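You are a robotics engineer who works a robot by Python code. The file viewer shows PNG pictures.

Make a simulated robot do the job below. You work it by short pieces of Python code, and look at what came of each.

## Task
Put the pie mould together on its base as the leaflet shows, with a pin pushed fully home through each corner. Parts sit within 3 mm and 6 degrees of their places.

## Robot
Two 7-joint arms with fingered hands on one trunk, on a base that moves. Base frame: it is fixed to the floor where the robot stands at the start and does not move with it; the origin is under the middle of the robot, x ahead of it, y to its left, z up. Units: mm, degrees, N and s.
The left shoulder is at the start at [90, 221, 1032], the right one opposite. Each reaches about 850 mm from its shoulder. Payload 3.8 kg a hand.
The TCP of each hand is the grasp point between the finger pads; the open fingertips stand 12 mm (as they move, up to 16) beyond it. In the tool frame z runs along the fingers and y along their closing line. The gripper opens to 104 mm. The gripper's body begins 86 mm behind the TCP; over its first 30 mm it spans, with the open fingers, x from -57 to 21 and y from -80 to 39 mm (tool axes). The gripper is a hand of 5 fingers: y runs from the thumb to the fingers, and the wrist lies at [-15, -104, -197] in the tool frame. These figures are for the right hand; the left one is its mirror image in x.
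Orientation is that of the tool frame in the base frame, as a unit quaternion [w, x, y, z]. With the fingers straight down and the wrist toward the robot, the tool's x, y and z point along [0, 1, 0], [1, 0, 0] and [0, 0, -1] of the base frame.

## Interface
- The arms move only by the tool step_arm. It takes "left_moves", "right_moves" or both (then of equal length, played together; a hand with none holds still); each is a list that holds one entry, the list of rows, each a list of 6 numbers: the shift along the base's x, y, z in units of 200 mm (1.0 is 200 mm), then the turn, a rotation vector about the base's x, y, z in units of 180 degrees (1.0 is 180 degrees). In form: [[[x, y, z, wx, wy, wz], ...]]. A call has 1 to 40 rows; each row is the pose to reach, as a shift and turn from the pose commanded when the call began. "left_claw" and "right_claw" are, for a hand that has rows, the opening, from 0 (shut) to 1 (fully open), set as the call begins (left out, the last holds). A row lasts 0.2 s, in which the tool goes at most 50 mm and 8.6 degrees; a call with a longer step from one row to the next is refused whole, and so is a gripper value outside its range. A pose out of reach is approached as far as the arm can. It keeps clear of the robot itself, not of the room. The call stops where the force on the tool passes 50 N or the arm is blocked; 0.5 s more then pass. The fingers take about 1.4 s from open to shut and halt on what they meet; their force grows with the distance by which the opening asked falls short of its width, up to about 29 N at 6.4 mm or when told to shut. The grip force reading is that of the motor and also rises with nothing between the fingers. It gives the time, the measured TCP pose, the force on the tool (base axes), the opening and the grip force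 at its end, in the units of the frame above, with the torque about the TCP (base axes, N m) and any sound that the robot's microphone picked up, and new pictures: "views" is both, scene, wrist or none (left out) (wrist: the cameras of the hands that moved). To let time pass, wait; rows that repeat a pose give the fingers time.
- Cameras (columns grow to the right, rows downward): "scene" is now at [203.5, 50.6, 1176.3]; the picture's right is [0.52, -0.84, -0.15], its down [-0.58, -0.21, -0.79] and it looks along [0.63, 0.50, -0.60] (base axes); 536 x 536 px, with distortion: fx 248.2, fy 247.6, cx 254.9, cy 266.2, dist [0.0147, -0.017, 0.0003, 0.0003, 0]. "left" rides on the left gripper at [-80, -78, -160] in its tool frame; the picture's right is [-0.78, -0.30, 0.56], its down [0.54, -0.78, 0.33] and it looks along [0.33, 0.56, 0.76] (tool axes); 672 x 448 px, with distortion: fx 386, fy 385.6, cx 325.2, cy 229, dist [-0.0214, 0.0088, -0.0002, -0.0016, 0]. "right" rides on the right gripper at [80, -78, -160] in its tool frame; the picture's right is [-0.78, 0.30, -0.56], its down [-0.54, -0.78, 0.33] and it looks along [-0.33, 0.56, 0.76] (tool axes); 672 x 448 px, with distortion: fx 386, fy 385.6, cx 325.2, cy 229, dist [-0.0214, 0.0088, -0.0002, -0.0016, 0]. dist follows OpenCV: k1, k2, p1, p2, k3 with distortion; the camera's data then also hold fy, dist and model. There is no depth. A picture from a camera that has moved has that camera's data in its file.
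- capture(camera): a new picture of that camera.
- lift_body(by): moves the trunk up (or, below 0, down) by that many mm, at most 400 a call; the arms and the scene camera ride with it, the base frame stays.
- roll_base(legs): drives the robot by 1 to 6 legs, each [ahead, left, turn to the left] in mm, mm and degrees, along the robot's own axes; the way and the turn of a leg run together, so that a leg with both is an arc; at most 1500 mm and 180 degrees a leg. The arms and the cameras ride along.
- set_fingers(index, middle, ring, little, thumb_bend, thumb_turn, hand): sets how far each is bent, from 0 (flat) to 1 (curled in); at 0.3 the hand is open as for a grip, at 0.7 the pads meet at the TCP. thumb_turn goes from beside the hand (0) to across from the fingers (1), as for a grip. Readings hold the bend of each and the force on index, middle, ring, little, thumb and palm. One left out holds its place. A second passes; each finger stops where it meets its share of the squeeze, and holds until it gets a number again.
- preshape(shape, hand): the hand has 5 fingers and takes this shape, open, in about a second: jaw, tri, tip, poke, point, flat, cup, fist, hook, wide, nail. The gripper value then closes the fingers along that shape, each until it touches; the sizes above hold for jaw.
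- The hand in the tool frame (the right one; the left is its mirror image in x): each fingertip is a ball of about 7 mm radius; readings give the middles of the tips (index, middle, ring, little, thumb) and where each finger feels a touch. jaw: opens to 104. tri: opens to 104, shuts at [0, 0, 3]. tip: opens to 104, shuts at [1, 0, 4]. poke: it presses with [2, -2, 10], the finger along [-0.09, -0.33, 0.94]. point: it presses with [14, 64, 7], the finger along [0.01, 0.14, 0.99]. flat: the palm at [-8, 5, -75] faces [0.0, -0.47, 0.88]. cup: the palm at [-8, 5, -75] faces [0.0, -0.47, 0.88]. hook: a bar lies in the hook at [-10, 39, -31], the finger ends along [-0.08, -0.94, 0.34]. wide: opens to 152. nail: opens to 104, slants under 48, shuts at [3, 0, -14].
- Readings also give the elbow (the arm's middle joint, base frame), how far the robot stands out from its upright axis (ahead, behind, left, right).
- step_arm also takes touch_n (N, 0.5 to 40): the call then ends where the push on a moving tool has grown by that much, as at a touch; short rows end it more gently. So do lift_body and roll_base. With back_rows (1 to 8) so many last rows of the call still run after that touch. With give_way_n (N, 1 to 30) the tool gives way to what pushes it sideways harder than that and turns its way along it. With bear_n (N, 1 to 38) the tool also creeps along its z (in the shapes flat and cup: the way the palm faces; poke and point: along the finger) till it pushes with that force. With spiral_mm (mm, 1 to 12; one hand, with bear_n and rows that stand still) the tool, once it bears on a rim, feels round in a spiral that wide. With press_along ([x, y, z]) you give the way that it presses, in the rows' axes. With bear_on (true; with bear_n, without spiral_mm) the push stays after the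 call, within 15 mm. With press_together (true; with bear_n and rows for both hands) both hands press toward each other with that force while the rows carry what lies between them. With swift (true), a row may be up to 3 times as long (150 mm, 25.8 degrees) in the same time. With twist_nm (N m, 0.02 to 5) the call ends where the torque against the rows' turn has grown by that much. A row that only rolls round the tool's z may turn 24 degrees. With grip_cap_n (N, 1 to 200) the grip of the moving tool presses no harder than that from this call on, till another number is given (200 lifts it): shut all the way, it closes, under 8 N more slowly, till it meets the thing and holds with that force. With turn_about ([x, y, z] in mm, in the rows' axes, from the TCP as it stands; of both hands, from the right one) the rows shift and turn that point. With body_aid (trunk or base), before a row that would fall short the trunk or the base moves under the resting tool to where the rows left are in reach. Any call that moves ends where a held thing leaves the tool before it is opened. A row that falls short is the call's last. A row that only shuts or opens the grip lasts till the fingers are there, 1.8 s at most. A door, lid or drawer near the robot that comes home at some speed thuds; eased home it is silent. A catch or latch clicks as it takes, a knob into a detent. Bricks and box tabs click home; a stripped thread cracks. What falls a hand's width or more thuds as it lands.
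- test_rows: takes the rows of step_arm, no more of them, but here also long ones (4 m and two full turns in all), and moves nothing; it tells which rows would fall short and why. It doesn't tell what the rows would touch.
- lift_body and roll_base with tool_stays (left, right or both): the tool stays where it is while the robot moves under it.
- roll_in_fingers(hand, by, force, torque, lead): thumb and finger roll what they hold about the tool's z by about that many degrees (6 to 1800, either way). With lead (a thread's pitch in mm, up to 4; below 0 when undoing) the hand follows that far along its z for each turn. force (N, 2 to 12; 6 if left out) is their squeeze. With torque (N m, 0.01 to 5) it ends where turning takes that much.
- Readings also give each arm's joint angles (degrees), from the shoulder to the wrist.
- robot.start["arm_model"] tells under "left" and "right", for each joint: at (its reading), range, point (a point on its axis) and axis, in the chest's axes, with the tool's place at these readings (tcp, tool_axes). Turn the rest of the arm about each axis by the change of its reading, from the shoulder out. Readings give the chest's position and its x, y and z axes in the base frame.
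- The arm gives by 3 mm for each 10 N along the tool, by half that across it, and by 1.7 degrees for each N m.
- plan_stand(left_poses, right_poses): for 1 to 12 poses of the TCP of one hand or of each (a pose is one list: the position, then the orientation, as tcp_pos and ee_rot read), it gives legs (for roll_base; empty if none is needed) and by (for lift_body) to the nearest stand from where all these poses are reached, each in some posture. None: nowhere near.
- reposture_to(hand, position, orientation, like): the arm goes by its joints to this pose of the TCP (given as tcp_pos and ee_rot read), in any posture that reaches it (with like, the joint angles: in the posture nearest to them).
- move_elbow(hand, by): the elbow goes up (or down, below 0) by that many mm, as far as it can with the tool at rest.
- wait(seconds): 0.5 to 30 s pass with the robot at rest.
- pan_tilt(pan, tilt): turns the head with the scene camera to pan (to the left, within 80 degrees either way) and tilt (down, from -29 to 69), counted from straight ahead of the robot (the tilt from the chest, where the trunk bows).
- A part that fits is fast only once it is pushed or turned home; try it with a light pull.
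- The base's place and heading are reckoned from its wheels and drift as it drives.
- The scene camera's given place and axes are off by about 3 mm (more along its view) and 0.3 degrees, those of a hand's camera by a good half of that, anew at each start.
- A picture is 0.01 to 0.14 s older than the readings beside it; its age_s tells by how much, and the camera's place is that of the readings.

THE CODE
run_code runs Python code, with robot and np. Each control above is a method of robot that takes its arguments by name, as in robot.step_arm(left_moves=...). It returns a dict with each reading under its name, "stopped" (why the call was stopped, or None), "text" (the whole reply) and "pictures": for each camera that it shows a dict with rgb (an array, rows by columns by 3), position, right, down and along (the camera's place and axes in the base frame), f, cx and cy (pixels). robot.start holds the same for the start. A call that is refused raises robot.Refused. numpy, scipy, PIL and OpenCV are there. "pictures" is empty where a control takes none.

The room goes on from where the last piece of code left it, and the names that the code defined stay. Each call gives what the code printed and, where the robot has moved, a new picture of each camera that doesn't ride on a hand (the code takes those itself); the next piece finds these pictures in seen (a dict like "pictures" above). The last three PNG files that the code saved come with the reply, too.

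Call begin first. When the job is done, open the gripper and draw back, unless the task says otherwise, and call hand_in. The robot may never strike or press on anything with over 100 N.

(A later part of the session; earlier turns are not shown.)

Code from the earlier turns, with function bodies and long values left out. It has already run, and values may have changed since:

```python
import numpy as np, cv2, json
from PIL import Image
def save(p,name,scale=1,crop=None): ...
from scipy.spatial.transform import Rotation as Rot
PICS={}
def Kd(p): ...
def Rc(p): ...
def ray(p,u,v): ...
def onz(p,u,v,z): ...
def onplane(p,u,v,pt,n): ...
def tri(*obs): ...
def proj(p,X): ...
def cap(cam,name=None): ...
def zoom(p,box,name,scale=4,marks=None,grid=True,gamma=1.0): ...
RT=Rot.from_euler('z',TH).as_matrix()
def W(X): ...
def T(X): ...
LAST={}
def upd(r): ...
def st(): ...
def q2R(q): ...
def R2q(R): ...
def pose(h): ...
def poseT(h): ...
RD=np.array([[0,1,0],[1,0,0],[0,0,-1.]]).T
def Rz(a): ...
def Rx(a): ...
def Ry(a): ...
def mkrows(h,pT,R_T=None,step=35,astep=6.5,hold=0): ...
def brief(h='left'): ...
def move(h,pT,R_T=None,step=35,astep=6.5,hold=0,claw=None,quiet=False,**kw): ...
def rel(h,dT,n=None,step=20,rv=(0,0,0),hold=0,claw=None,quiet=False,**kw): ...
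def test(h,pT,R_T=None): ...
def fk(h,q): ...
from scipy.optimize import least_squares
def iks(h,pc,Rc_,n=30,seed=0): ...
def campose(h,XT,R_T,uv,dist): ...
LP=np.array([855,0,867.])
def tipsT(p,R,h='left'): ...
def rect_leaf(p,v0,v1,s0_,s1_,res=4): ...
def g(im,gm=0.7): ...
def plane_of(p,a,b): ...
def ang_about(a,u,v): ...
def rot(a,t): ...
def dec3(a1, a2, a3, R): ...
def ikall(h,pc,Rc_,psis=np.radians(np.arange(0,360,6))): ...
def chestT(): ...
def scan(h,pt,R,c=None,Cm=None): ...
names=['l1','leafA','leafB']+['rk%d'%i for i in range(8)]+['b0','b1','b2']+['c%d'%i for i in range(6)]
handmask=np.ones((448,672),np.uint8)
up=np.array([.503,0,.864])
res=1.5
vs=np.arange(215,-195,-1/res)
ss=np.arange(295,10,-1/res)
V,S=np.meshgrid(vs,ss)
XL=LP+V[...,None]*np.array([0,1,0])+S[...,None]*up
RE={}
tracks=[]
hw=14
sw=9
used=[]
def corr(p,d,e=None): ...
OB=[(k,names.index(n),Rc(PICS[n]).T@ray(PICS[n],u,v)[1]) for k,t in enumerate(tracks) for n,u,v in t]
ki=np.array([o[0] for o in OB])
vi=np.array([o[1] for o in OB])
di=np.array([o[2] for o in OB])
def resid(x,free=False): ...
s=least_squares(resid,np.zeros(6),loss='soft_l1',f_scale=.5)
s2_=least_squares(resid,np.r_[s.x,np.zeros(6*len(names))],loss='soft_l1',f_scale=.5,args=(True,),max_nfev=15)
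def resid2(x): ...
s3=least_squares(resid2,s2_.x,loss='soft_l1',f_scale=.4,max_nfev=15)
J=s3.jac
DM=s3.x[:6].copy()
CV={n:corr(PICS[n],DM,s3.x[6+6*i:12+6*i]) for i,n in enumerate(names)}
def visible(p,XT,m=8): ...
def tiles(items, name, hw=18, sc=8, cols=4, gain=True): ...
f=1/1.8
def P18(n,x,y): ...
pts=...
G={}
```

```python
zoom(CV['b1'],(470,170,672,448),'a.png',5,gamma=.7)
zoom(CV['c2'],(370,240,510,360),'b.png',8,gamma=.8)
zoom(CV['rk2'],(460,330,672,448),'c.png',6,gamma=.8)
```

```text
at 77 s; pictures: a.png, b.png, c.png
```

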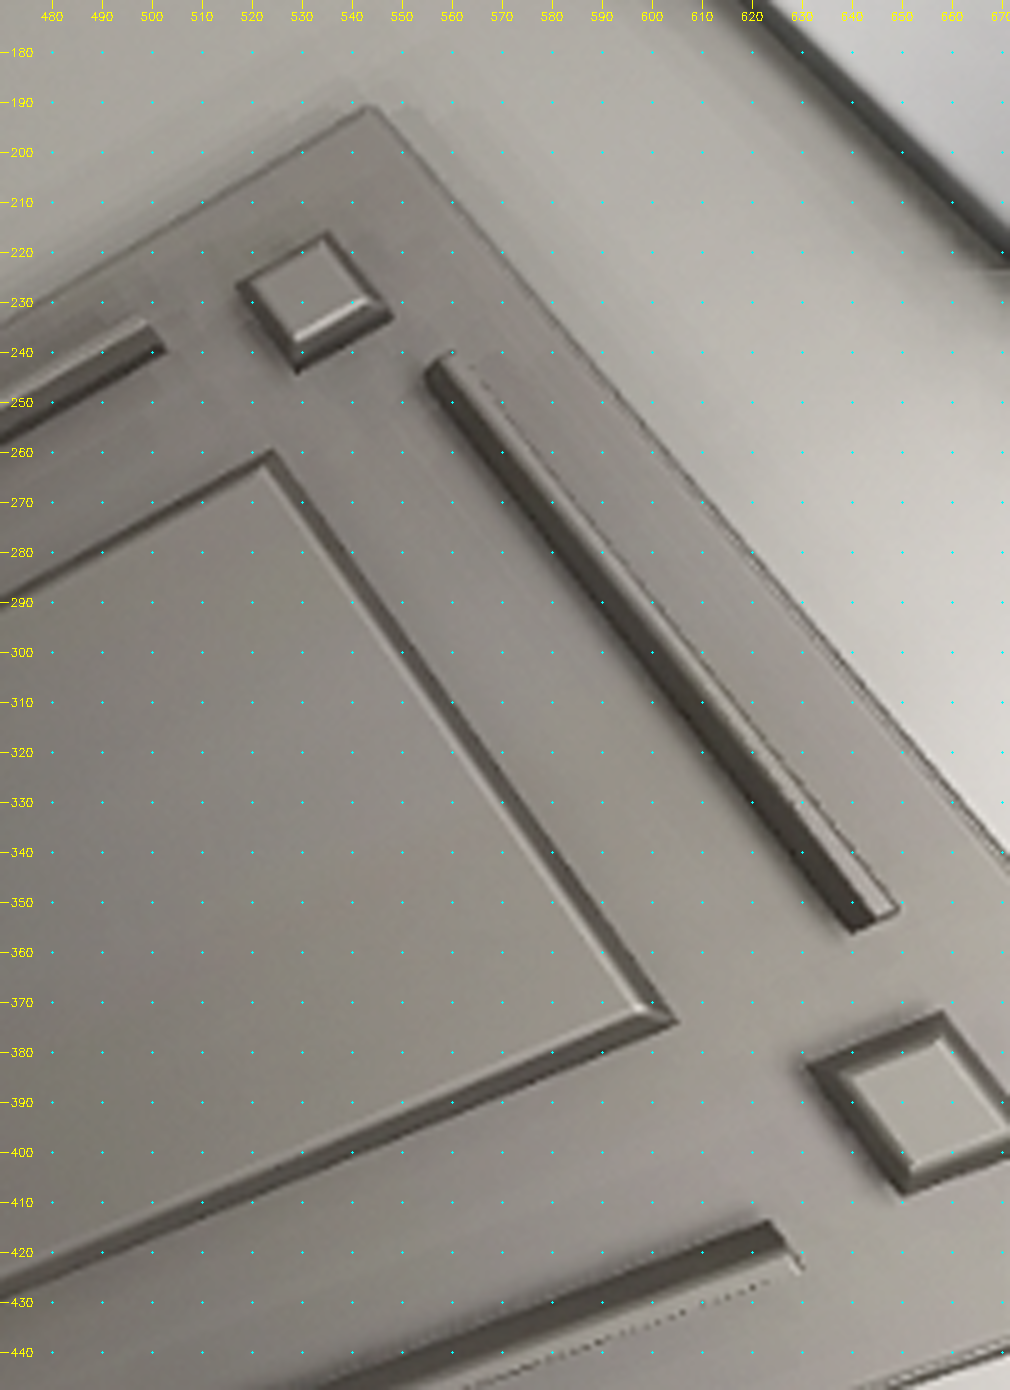

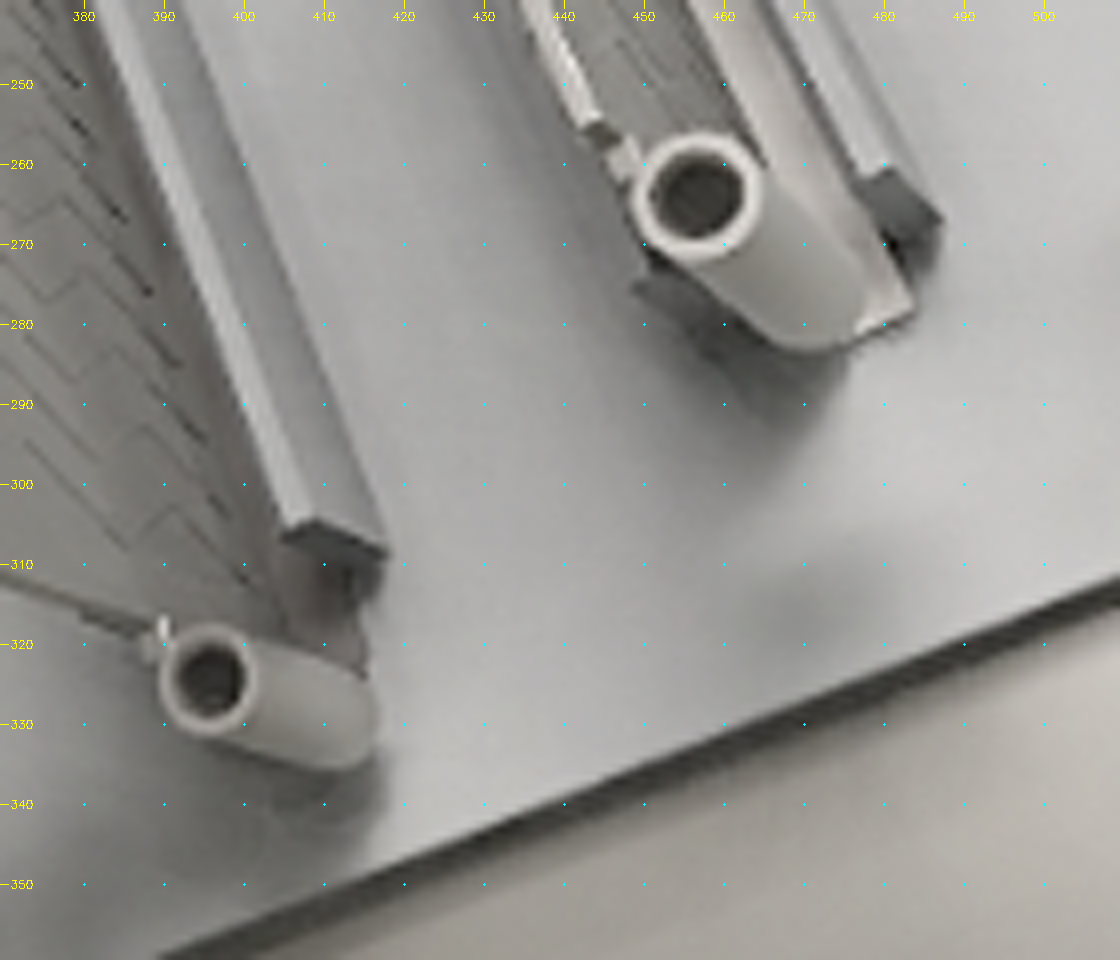

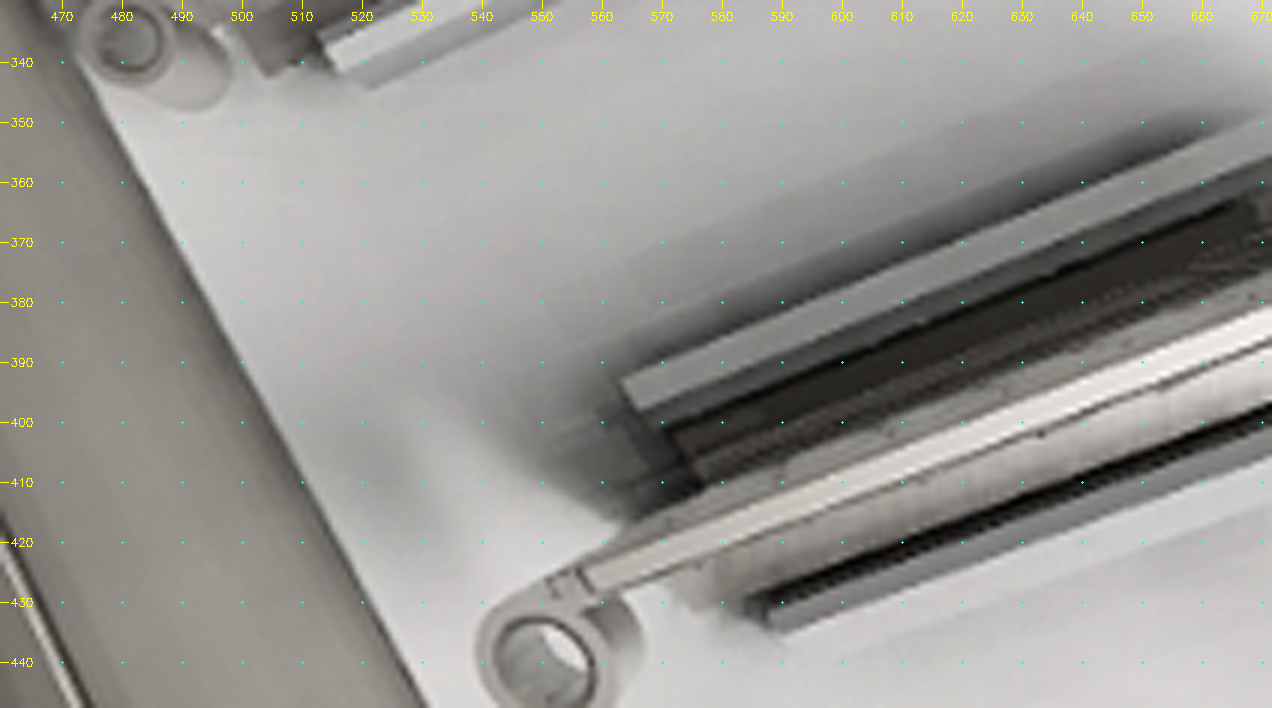

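```python
for k,o in {'cornerBR':[('b1',978,344),('c1',667,441),('c2',770,714),('c5',938,632),('rk3',679,517),('rk2',779,644)],'cornerFR':[('c1',899,319),('c2',1084,607),('rk3',789,779)],'cornerBL':[('b3',575,413),('b4',633,580)],
 'ctrBR':[('b1',944,467),('c1',736,465),('c2',869,772),('c5',824,648)],'ctrFR':[('b1',1089,674),('c1',863,402),('c2',1043,723),('c5',741,786)],'ctrBL':[('b3',651,432),('b4',731,620)],
 'rackFL':[('c1',922,229),('c2',1108,483),('rk6',492,775)],'rackFR':[('rk5',1093,757),('rk6',1001,529),('c2',812,70)]}.items():
    X,e=tri(*[P18(*a) for a in o]);G[k]=T(X);print(k,T(X),e)
b1=CV['b1']
for nm,uv in [('ctrFR',(605,374)),('ctrBR',(524,259)),('endrib in F',(640,356)),('endrib in B',(554,244)),('longrib in F',(623,413.5)),('longrib in B',(503,239.5)),('pad',(630,382.5)),('pad',(650,408.5)),('pad',(658,371.5))]:
    print(nm,T(onz(b1,*uv,864)))
for uv in [(639,384),(657,377),(652.5,403.5)]: print('padtop',T(onz(b1,*uv,868)))
k2=CV['rk2']
for nm,uv,z in [('foot back',(571,402),868),('foot front',(576.5,431.5),868),('top',(556.5,424.5),946),('top',(559,429),946),('bore',(542,440),941),('bore',(558.5,440),941),('out',(539,440),941)]: print(nm,T(onz(k2,*uv,z)))
c2=CV['c2']
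print('E1 foot front L',tri((c2,483.5,278.5),(k2,576.5,431.5),P18('rk3',868,596)))
print('A foot front L',T(tri((k2,504.5,342.5),P18('rk3',778,478),(c2,415.5,323))[0]))
print(T(tri((c2,483.5,278.5),(k2,576.5,431.5),P18('rk3',868,596))[0]))
zoom(CV['rk6'],(330,230,500,350),'a.png',7,gamma=.9)
zoom(CV['rk7'],(330,200,672,400),'b.png',4,gamma=.9)
zoom(CV['c2'],(390,0,570,250),'c.png',5,gamma=.9)
```

```text
cornerBR [744.2 200.4 862.4] [0.7 0.9 0.5 0.5 0.7 0.5]
cornerFR [615.5 200.7 863.1] [0.3 0.4 0.1]
cornerBL [744.2 488.9 863. ] [0.4 0.4]
ctrBR [712.7 232.1 866.4] [0.2 0.5 0.7 0.9]
ctrFR [646.5 231.9 866.4] [0.4 0.5 0.6 0.5]
ctrBL [713.5 458.7 863.5] [0.1 0.1]
rackFL [585.8 163.7 864.2] [0.7 0.5 0.3]
rackFR [ 586.1 -113.6  865.6] [0.4 0.7 0.4]
ctrFR [646.3 231.9 864. ]
ctrBR [713.7 231.9 864. ]
endrib in F [647.6 214.7 864. ]
endrib in B [713.1 214.4 864. ]
longrib in F [629.3 235.3 864. ]
longrib in B [730.1 235.2 864. ]
pad [639.4 225.1 864. ]
pad [627.6 224.8 864. ]
pad [639.4 212.7 864. ]
padtop [637.6 222.6 868. ]
padtop [637.6 214.9 868. ]
padtop [629.1 223.  868. ]
foot back [681.2 127.2 868. ]
foot front [665.5 133.9 868. ]
top [674.3 134.3 946. ]
top [672.3 134.3 946. ]
bore [670.4 144.7 941. ]
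bore [668.  137.7 941. ]
out [670.8 146.  941. ]
E1 foot front L (array([596.3, 325.1, 868.2]), array([0.2, 0.3, 0.2]))
A foot front L [731.6 144.7 866.8]
[665.8 134.2 868.2]
at 77 s; pictures: a.png, b.png, c.png
```

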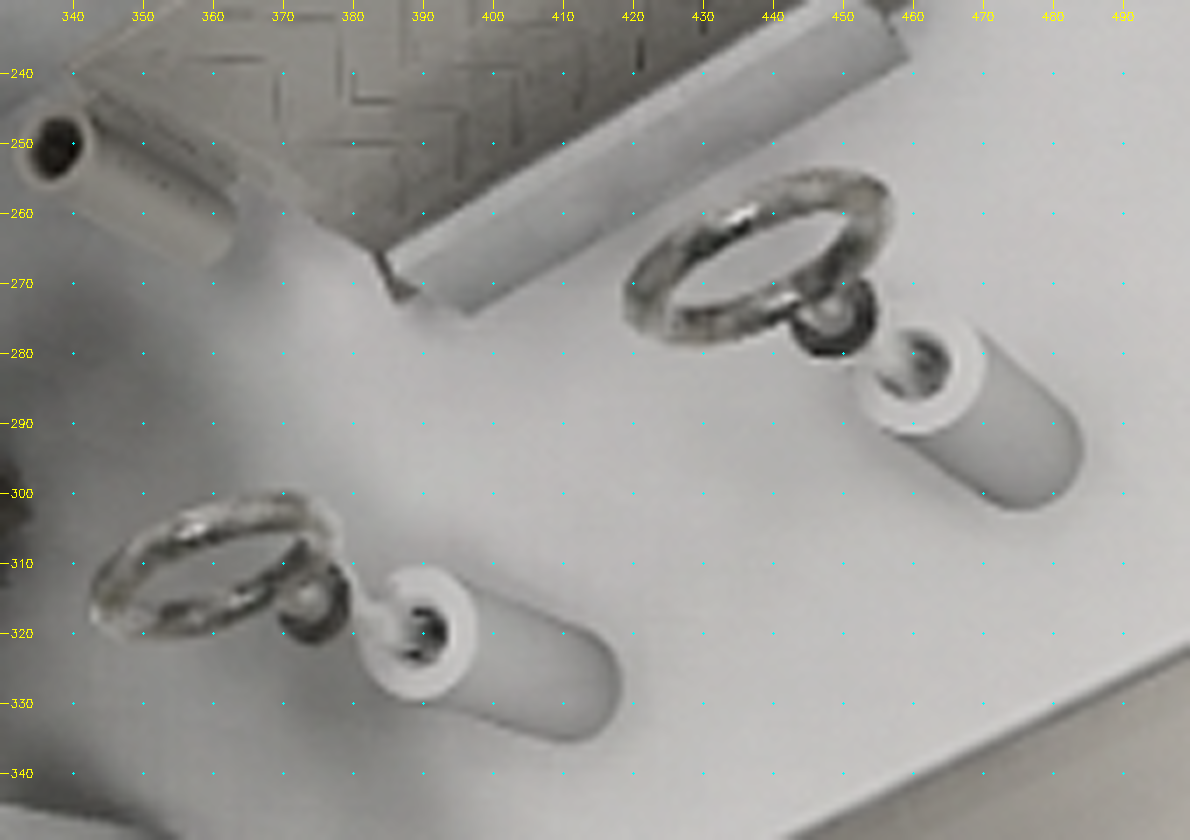

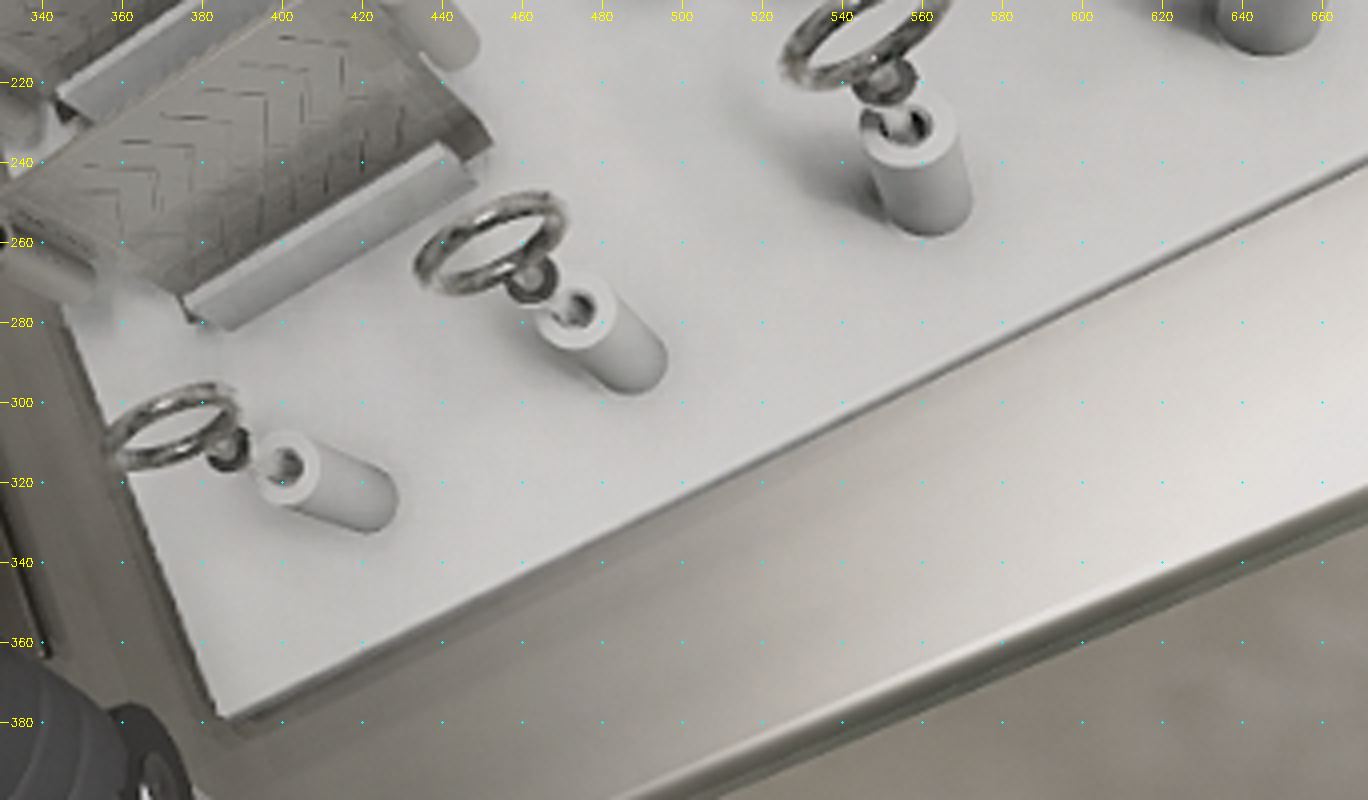

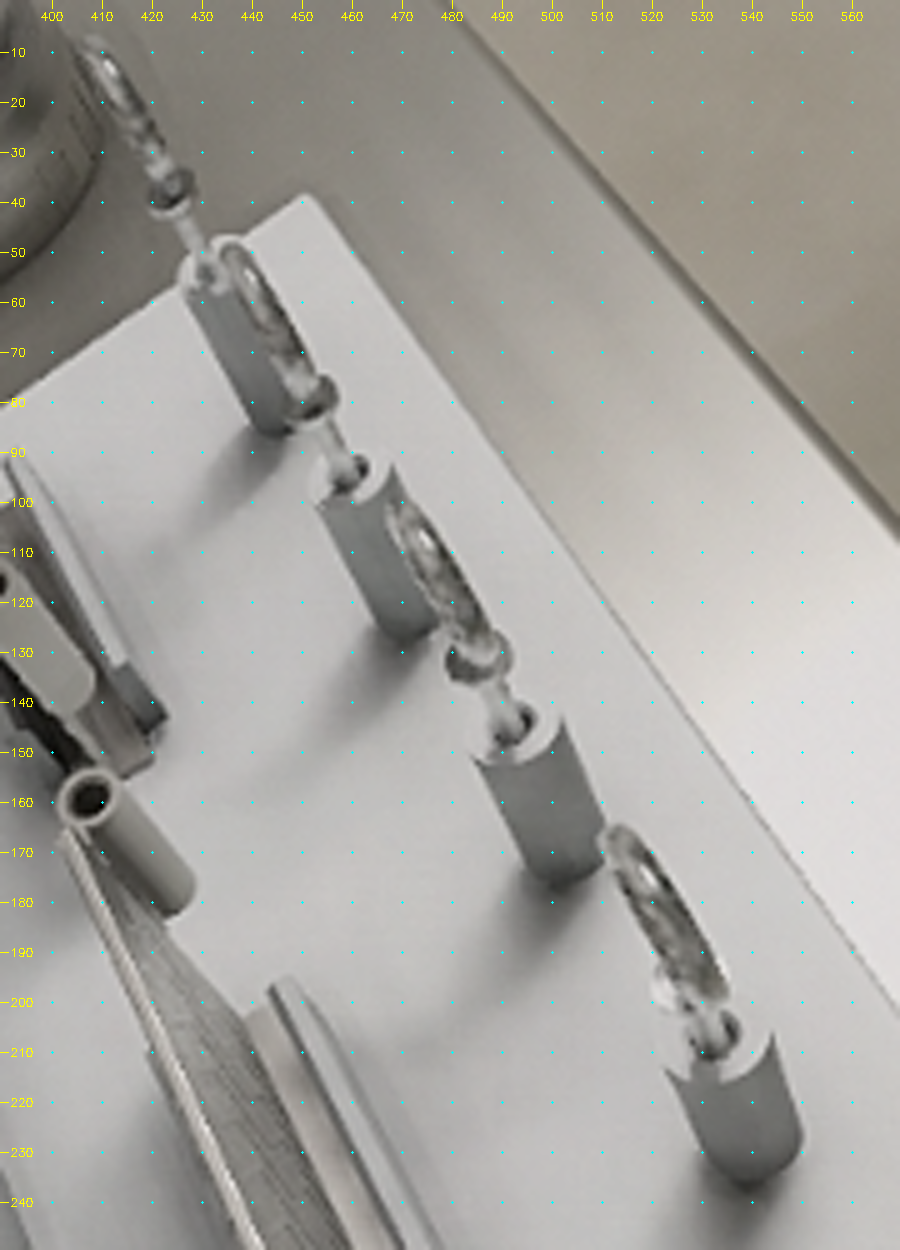

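```python
def rect(a,b,z,c=(0,0)): return np.array([(c[0]-a,c[1]-b,z),(c[0]+a,c[1]-b,z),(c[0]+a,c[1]+b,z),(c[0]-a,c[1]+b,z),(c[0]-a,c[1]-b,z)],float)
def circ(c,r,n=20): t=np.linspace(0,2*np.pi,n);return np.array(c,float)+r*np.c_[np.cos(t),np.sin(t),0*t]
MB=[rect(64.2,144.2,0),rect(33.6,113.6,0)]+[np.array([(s*50.4,-110,0),(s*50.4,110,0)]) for s in(1,-1)]+[np.array([(-33,s*130.4,0),(33,s*130.4,0)]) for s in(1,-1)]+[rect(4.2,4.2,4.7,(a*46,b*126)) for a in(1,-1) for b in(1,-1)]
# wall frames: origin at middle of foot bottom; knuckles toward -x ; length along y
ML=[np.array([(0,-119,1.5),(0,-119,80),(0,119,80),(0,119,1.5)],float),rect(8,119,1.5)]+[circ((-4,s*126,41.3),3.7) for s in(1,-1)]
ME=[np.array([(0,-39,1.5),(0,-39,80),(0,39,80),(0,39,1.5)],float),np.array([(0,-39,1.5),(-8,-39,1.5),(-8,39,1.5),(0,39,1.5)]),np.array([(0,-32,1.5),(8,-32,1.5),(8,32,1.5),(0,32,1.5)])]+[circ((-4,s*46,75.3),3.7) for s in(1,-1)]
def dens(L,n=12): return np.vstack([np.linspace(L[i],L[i+1],n) for i in range(len(L)-1)]) if len(L)<10 else L
def place(M,p,R=np.eye(3)): return [dens(L)@R.T+np.array(p) for L in M]
def over(p,groups,box,name,scale=4,gamma=.8,grid=True):
    zoom(p,box,name,scale,grid=grid,gamma=gamma);im=np.array(Image.open(name));x0,y0=max(int(box[0]),0),max(int(box[1]),0)
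    for g_,col in zip(groups,[(255,0,0),(0,255,0),(60,120,255),(255,0,255),(255,160,0),(0,255,255)]):
        for L in g_:
            Xw=W(L);c=(Xw-p['position'])@Rc(p);ok=(c[:,2]>30)&(np.abs(c[:,0]/c[:,2])<1.2)&(np.abs(c[:,1]/c[:,2])<1.2)
            if ok.sum()<2: continue
            uv=(proj(p,Xw)-[x0,y0]+.5)*scale-.5
            for i in range(len(uv)-1):
                if ok[i] and ok[i+1]: cv2.line(im,tuple(np.round(uv[i]*16).astype(int).tolist()),tuple(np.round(uv[i+1]*16).astype(int).tolist()),col,1,cv2.LINE_AA,4)
    Image.fromarray(im).save(name)
B0=np.array([680.0,344.8,863.2]);RB=np.eye(3)
PA=np.array([738.3,25.2,865.6]);RA=Rz(0.12);PB=np.array([803.2,25.2,865.6]);RBw=Rz(0.2);PE1=np.array([673.2,95.3,865.6]);PE2=np.array([673.3,-44.8,865.6])
ALL=[place(MB,B0),place(ML,PA,RA),place(ML,PB,RBw),place(ME,PE1)+place(ME,PE2)]
over(CV['b3'],ALL,(310,0,672,400),'a.png',3)
over(CV['c1'],ALL,(260,20,672,448),'b.png',3)
over(CV['rk3'],ALL,(340,120,672,448),'c.png',3.5)
```

```text
at 77 s; pictures: a.png, b.png, c.png
```

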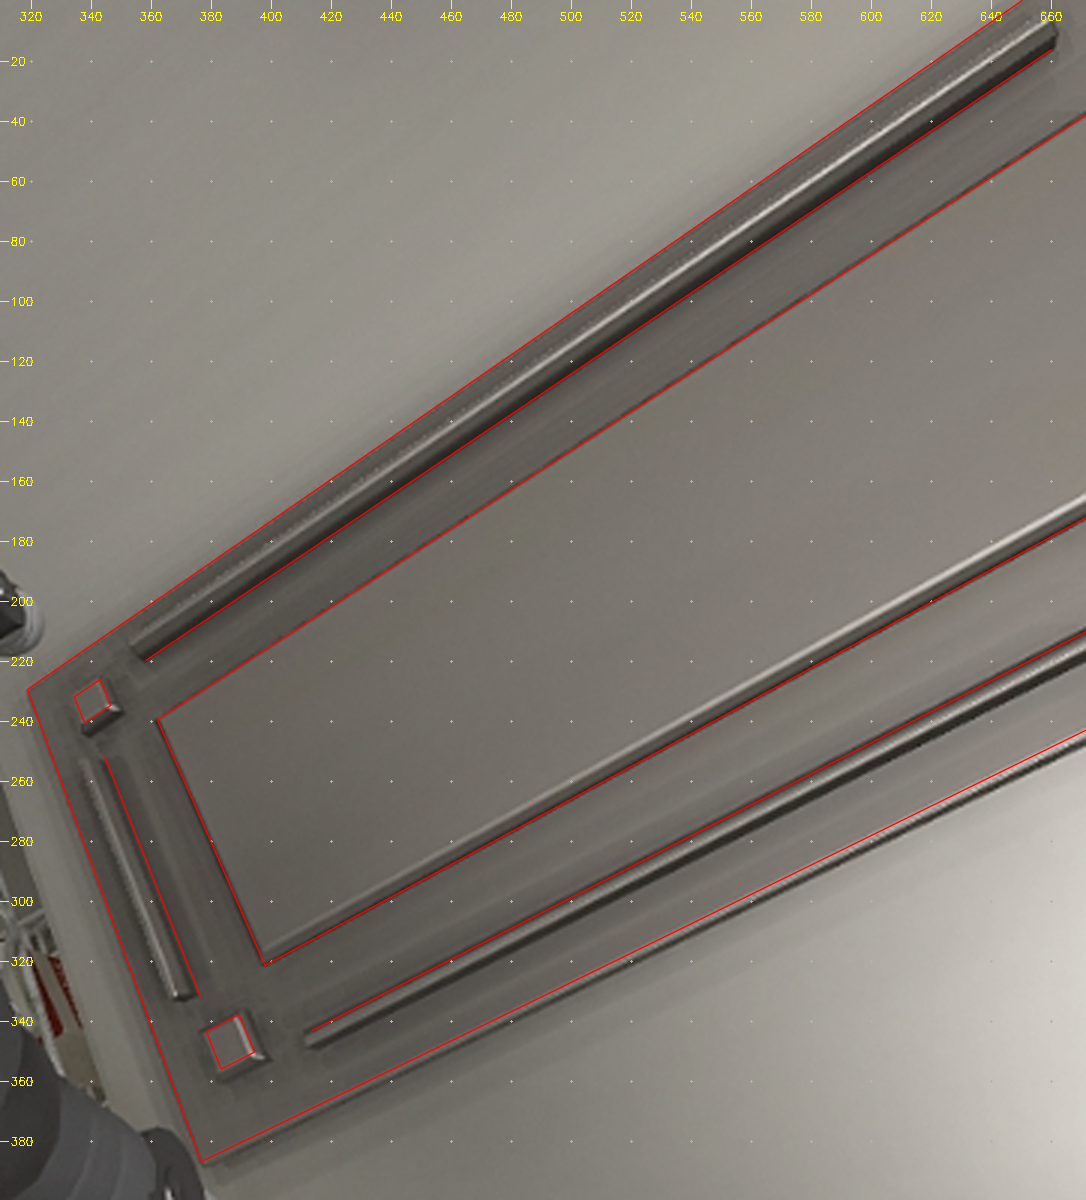

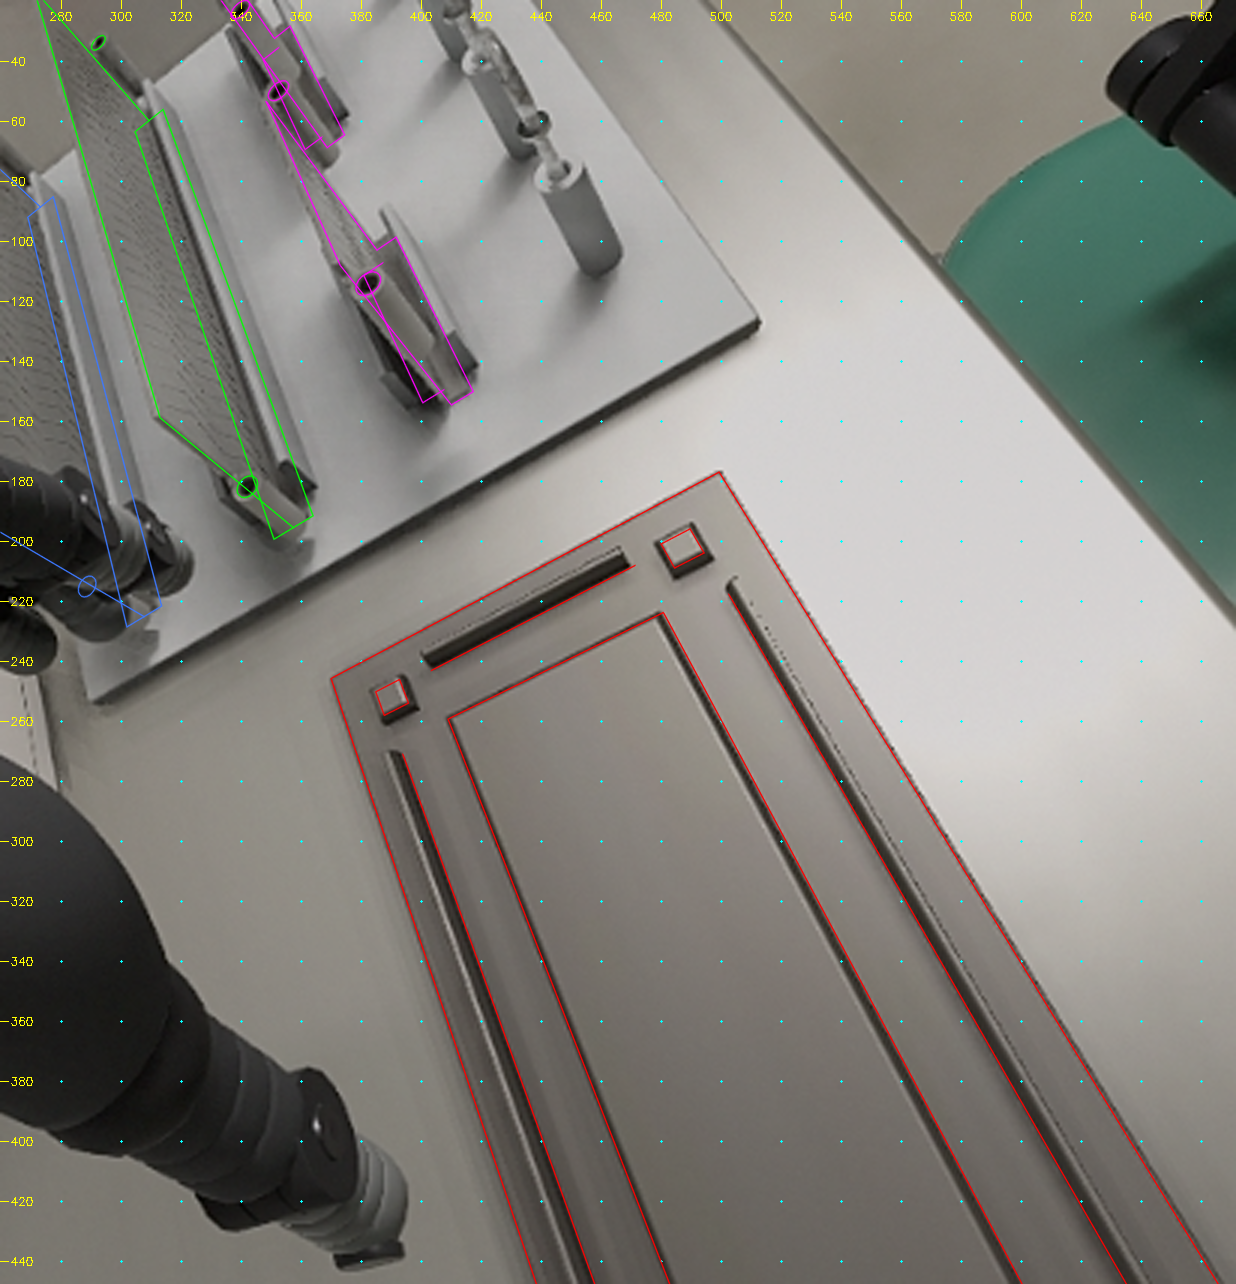

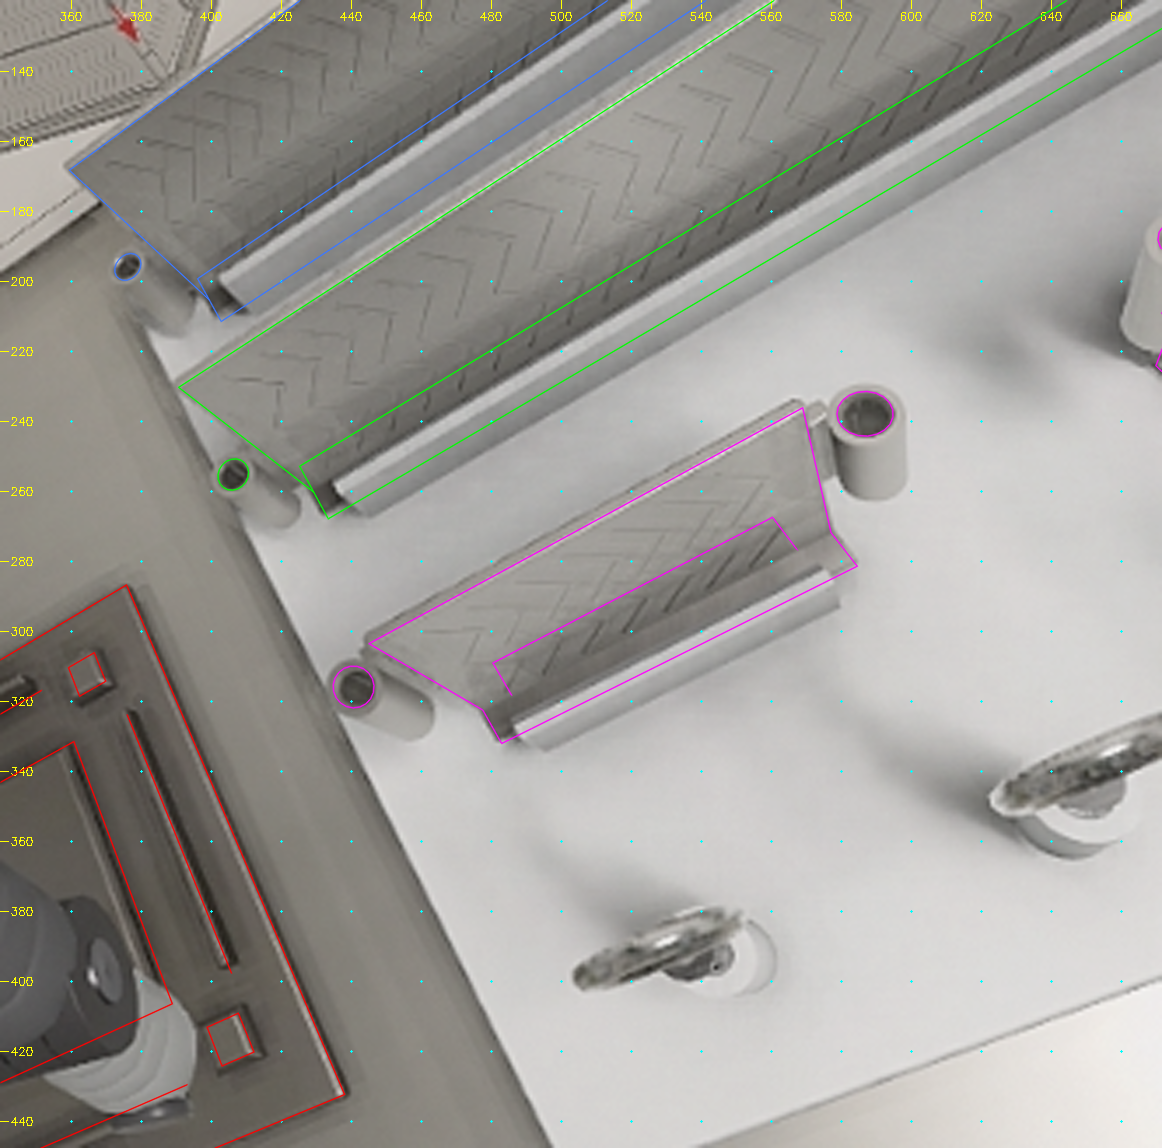

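```python
r=move('left',(738,150,1040),RD,quiet=True)
r=move('left',(738.3,25.2,1010),RD)
r=upd(robot.preshape(shape='tri',hand='left')); print(LAST['left_fingertips'],LAST['left_bend'])
r=rel('left',(0,0,0),n=1,hold=5,claw=0.3); print(LAST['left_fingertips'],LAST['left_bend'])
save(cap('left'),'a.png',1.5)
r=upd(robot.preshape(shape='jaw',hand='left'))
r=rel('left',(0,0,0),n=1,hold=5,claw=0.3); print(LAST['left_fingertips'],LAST['left_bend'])
save(cap('left'),'b.png',1.5)
```

```text
left pT [ 737.2   24.8 1009.2] ypr [ 0.  -0.3  0.1] F [-0.4  0.2  0.2] M [-44.  -7.  20.] w 103.9 gf 0.0 elbowT [ 434.8  272.4 1088.6] q [48.4, 11.5, -47.4, 92.8, 14.4, -90.6, 46.9] stopped: None
[[-7.2, 58.1, 3.1], [8.1, 59.5, 4.2], [24.3, -7.3, -51.6], [36.2, -8.8, -56.7], [1.2, -58.9, 2.1]] [0.31, 0.3, 0.93, 0.93, 0.3, 0.97]
left pT [ 737.4   25.  1009.2] ypr [ 0.  -0.3  0.1] F [-0.4  0.5  0. ] M [ 3. 10. 10.] w 32.0 gf 0.0 elbowT [ 431.1  272.  1083.9] q [48.4, 11.6, -47.3, 92.9, 14.4, -90.6, 46.8] stopped: None
[[-9.0, 23.1, 3.6], [8.0, 23.2, 3.9], [24.2, -6.6, -54.6], [36.1, -7.8, -61.5], [0.0, -23.5, 3.1]] [0.58, 0.58, 0.95, 0.96, 0.58, 1.0]
left pT [ 737.4   25.  1009.2] ypr [ 0.  -0.3  0.1] F [0.7 0.2 1. ] M [ 3. 10.  0.] w 30.7 gf 0.1 elbowT [ 431.1  272.  1083.9] q [48.4, 11.6, -47.3, 92.9, 14.4, -90.6, 46.8] stopped: None
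[[-6.2, 23.0, 4.4], [11.3, 22.6, 4.2], [27.3, 22.9, -0.4], [42.6, 25.6, -11.8], [0.3, -23.2, 2.5]] [0.58, 0.58, 0.58, 0.58, 0.58, 1.0]
at 88 s; pictures: scene, a.png, b.png
```

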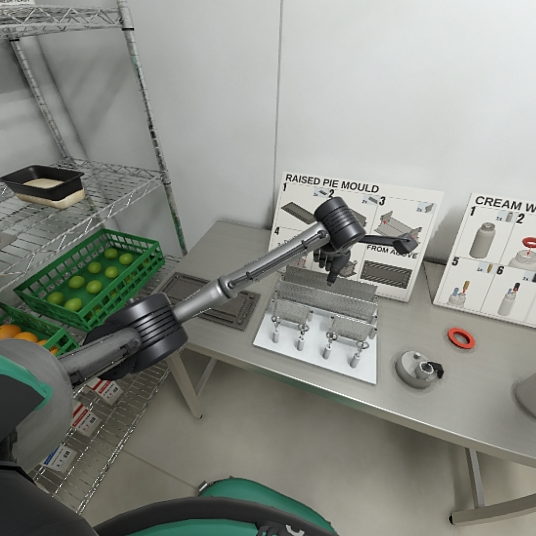

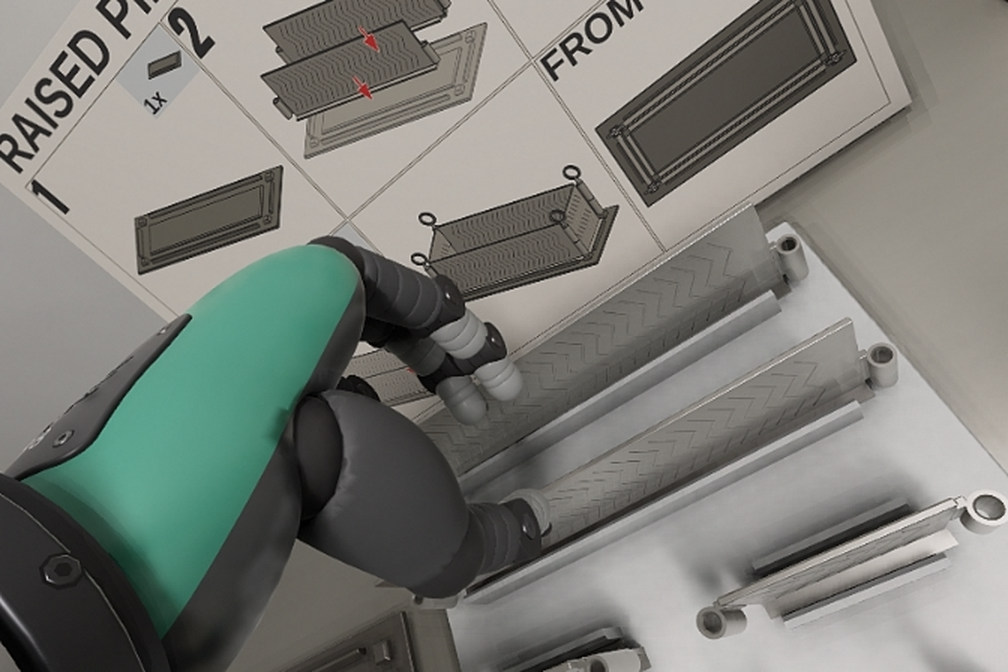

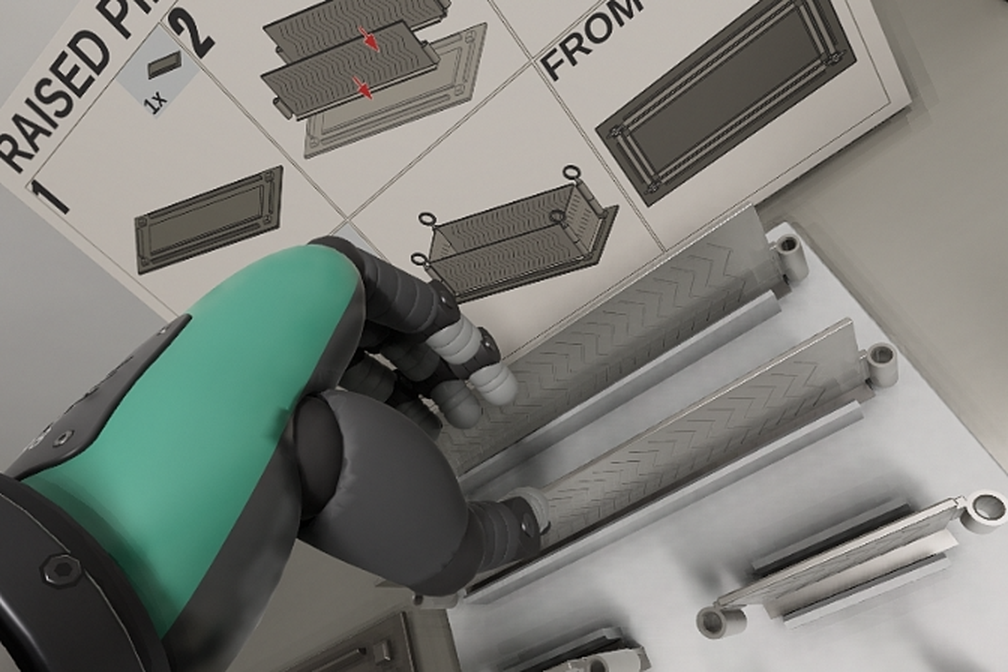

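```python
CMD={};RES={'left':[],'right':[]}
def sync(h='left'): CMD[h]=poseT(h);RES[h]=[]
def go(pT=None,R=None,h='left',step=30,astep=6.0,hold=0,claw=None,quiet=False,n=None,**kw):
    p0,R0=CMD[h];pT=p0 if pT is None else np.array(pT,float);R=R0 if R is None else R
    d=W(pT-p0);rv=W(Rot.from_matrix(R@R0.T).as_rotvec())
    if n is None: n=int(max(1,np.ceil(np.linalg.norm(d)/step),np.ceil(np.degrees(np.linalg.norm(rv))/astep)))
    rows=[list(map(float,np.r_[d/200,rv/np.pi]*(i+1)/n)) for i in range(n)];rows+=[rows[-1]]*hold
    a={h+'_moves':[rows]}
    if claw is not None: a[h+'_claw']=claw
    r=upd(robot.step_arm(**a,**kw));pm,Rm=poseT(h)
    e=np.r_[pm-pT,np.degrees(Rot.from_matrix(Rm@R.T).as_rotvec())]
    if r['stopped'] or np.linalg.norm(e[:3])>4 or np.linalg.norm(e[3:])>1.5: print('!! resync',r['stopped'],e);sync(h)
    else: CMD[h]=(pT,R);RES[h].append(e)
    if not quiet or r['stopped']: brief(h); print('    err',np.round(e,2).tolist(), 'meanF',T(r[h+'_mean force']) if h+'_mean force' in r else '')
    return r
def dgo(d,h='left',**kw): return go(CMD[h][0]+np.array(d,float),None,h,**kw)
def recenter(h='left',k=6):
    e=np.mean(RES[h][-k:],0);p,R=CMD[h];CMD[h]=(p+e[:3],Rot.from_rotvec(np.radians(e[3:])).as_matrix()@R);RES[h]=[x-e for x in RES[h][-k:]];print('recenter',np.round(e,2).tolist())
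def look(name=None):
    p=corr(cap('left',name),DM)
    if name: CV[name]=p
    return p
r=upd(robot.preshape(shape='tri',hand='left'));sync()
go((738.3,25.2,1000),RD,claw=0.3,hold=5)
go((738.3,25.2,985));go((738.3,25.2,970));go((738.3,25.2,960));recenter()
go((738.3,25.2,932),RD,step=8,touch_n=4)
p=look('gA0');over(p,ALL,(250,100,672,448),'a.png',3)
```

```text
left pT [738.8  24.8 999.9] ypr [ 0.1  0.1 -0.1] F [-0.3  0.8  0. ] M [-10.   3.  10.] w 30.2 gf 0.1 elbowT [ 430.4  272.  1083.4] q [47.8, 11.5, -47.4, 91.9, 14.4, -89.4, 46.8] stopped: None
    err [0.46, -0.45, -0.1, -0.07, 0.09, 0.11] meanF [-0.1  0.1  0.1]
left pT [739.2  25.2 985.2] ypr [ 0.1  0.2 -0.1] F [ 0.2 -0.5 -0.3] M [10. -3. 30.] w 31.4 gf 0.1 elbowT [ 422.2  275.6 1077.6] q [46.5, 11.8, -47.9, 91.2, 13.6, -87.6, 47.1] stopped: None
    err [0.92, 0.03, 0.2, -0.14, 0.18, 0.11] meanF 
left pT [738.8  23.1 969.5] ypr [ 0.1  0.1 -0.1] F [0.7 0.2 0.5] M [  9.  29. -50.] w 31.4 gf 0.1 elbowT [ 422.2  273.5 1072.9] q [45.4, 11.8, -48.4, 90.2, 12.8, -85.7, 47.4] stopped: None
    err [0.46, -2.13, -0.5, -0.07, 0.09, 0.11] meanF 
left pT [738.5  24.8 957.8] ypr [ 0.1  0.2 -0.1] F [ 0.8  0.2 -0.3] M [  0.   0. -10.] w 31.4 gf 0.1 elbowT [ 418.   273.  1070.4] q [44.7, 11.8, -48.8, 89.3, 12.3, -84.3, 47.6] stopped: None
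    err [0.17, -0.36, -2.2, -0.14, 0.18, 0.11] meanF 
recenter [0.5, -0.73, -0.65, -0.1, 0.14, 0.11]
left pT [737.5  24.6 932.5] ypr [ 0.1  0.2 -0.1] F [ 1.1 -0.4 -0.3] M [-25. -13.   0.] w 31.4 gf 0.1 elbowT [ 415.2  274.4 1064.5] q [43.3, 12.5, -50.7, 87.4, 11.5, -80.6, 49.0] stopped: None
    err [-0.84, -0.57, 0.5, -0.14, 0.18, 0.11] meanF
at 94 s; pictures: scene, a.png
```

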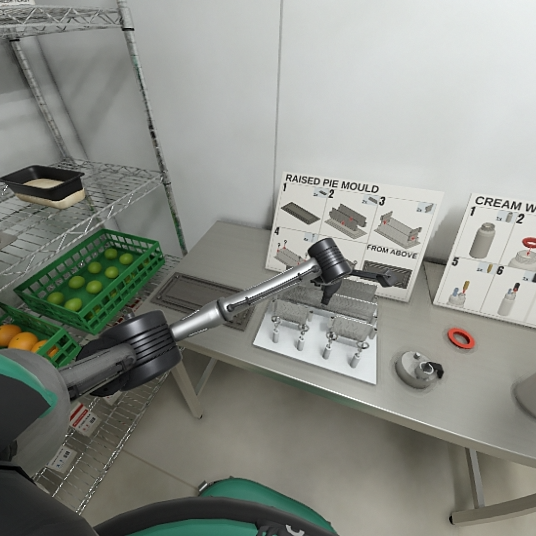

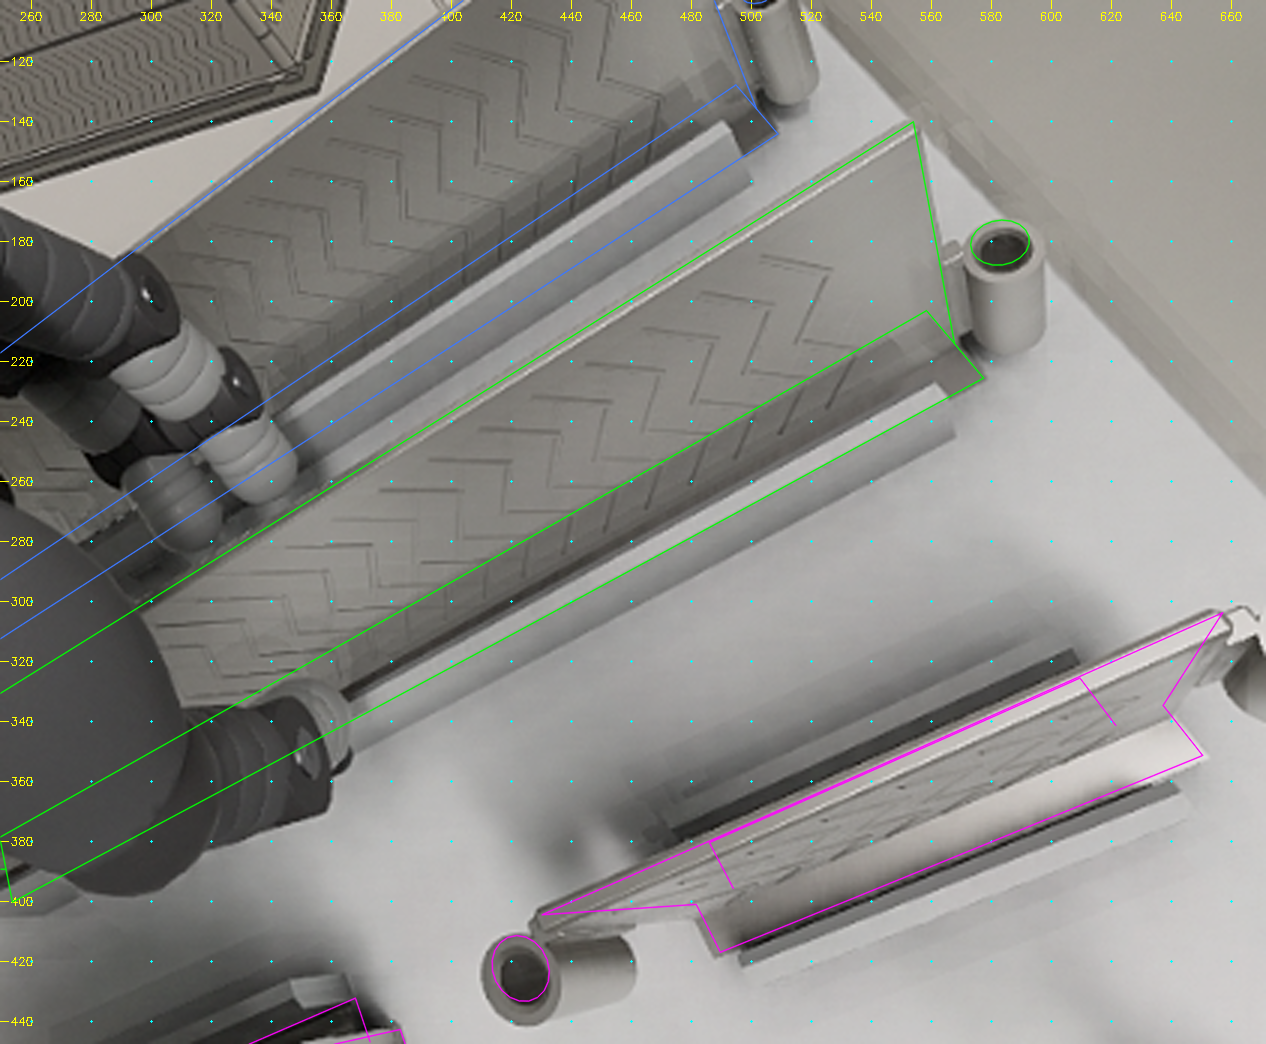

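```python
MNT=[]
def look(name=None,h='left'):
    p=cap(h,name);pm,Rm=pose(h)
    MNT.append((Rm.T@(p['position']-pm),Rm.T@Rc(p)))
    mp=np.median([m[0] for m in MNT],0);mR=Rot.from_matrix(np.array([m[1] for m in MNT])).mean().as_matrix()
    pc,Rc_=CMD[h];q=dict(p);q['position']=W(pc+Rc_@mp);q['right'],q['down'],q['along']=(RT@Rc_@mR).T
    q=corr(q,DM);q['cmd']=(pc.copy(),Rc_.copy());q['raw']=corr(p,DM)
    if name: CV[name]=q
    return q
p=look('gA0');print(MNT[-1][0])
go(claw=0.0,hold=4);print(LAST['left_fingertips'],LAST['left_finger forces'])
p=look('gA1')
dgo((0,0,6),step=3,hold=3);print(LAST['left_fingertips'],LAST['left_finger forces'])
p=look('gA2');print(MNT[-1][0])
over(CV['gA1'],ALL,(300,100,672,400),'a.png',3)
over(p,[place(ML,PA+[0,0,6],RA),ALL[2],ALL[3]],(300,100,672,400),'b.png',3)
```

```text
[ -80.1  -78.3 -159.4]
left pT [738.   24.8 932.4] ypr [ 0.2  0.  -0.2] F [2.  0.6 0.7] M [  5. -85.  40.] w 0.0 gf 28.8 elbowT [ 415.2  274.4 1064.5] q [43.2, 12.5, -50.7, 87.4, 11.4, -80.5, 49.2] stopped: None
    err [-0.27, -0.43, 0.4, -0.16, 0.02, 0.21] meanF [0.4 0.2 0. ]
[[-10.2, 3.3, 3.8], [8.9, 3.7, 2.5], [25.1, -6.1, -63.1], [35.5, -7.5, -68.2], [0.1, -6.8, 2.3]] [17.4, 11.2, 0.0, 0.0, 27.5, 0.1]
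left pT [738.8  25.4 938.4] ypr [-0.2  0.1 -0.1] F [ 1.5  1.4 -2.9] M [ 27. -82.  50.] w 0.0 gf 29.0 elbowT [ 413.6  275.1 1067.6] q [43.6, 12.6, -50.3, 88.1, 11.9, -81.3, 48.6] stopped: None
    err [0.54, 0.15, 0.4, -0.07, 0.09, -0.21] meanF [ 0.5 -0.2 -1.8]
[[-10.2, 3.3, 3.8], [9.4, 2.9, 2.5], [25.1, -3.7, -65.6], [36.6, -5.2, -71.7], [0.1, -6.8, 2.3]] [18.1, 11.3, 0.0, 0.0, 28.4, 0.0]
[ -80.   -78.  -161.1]
at 97 s; pictures: scene, a.png, b.png
```

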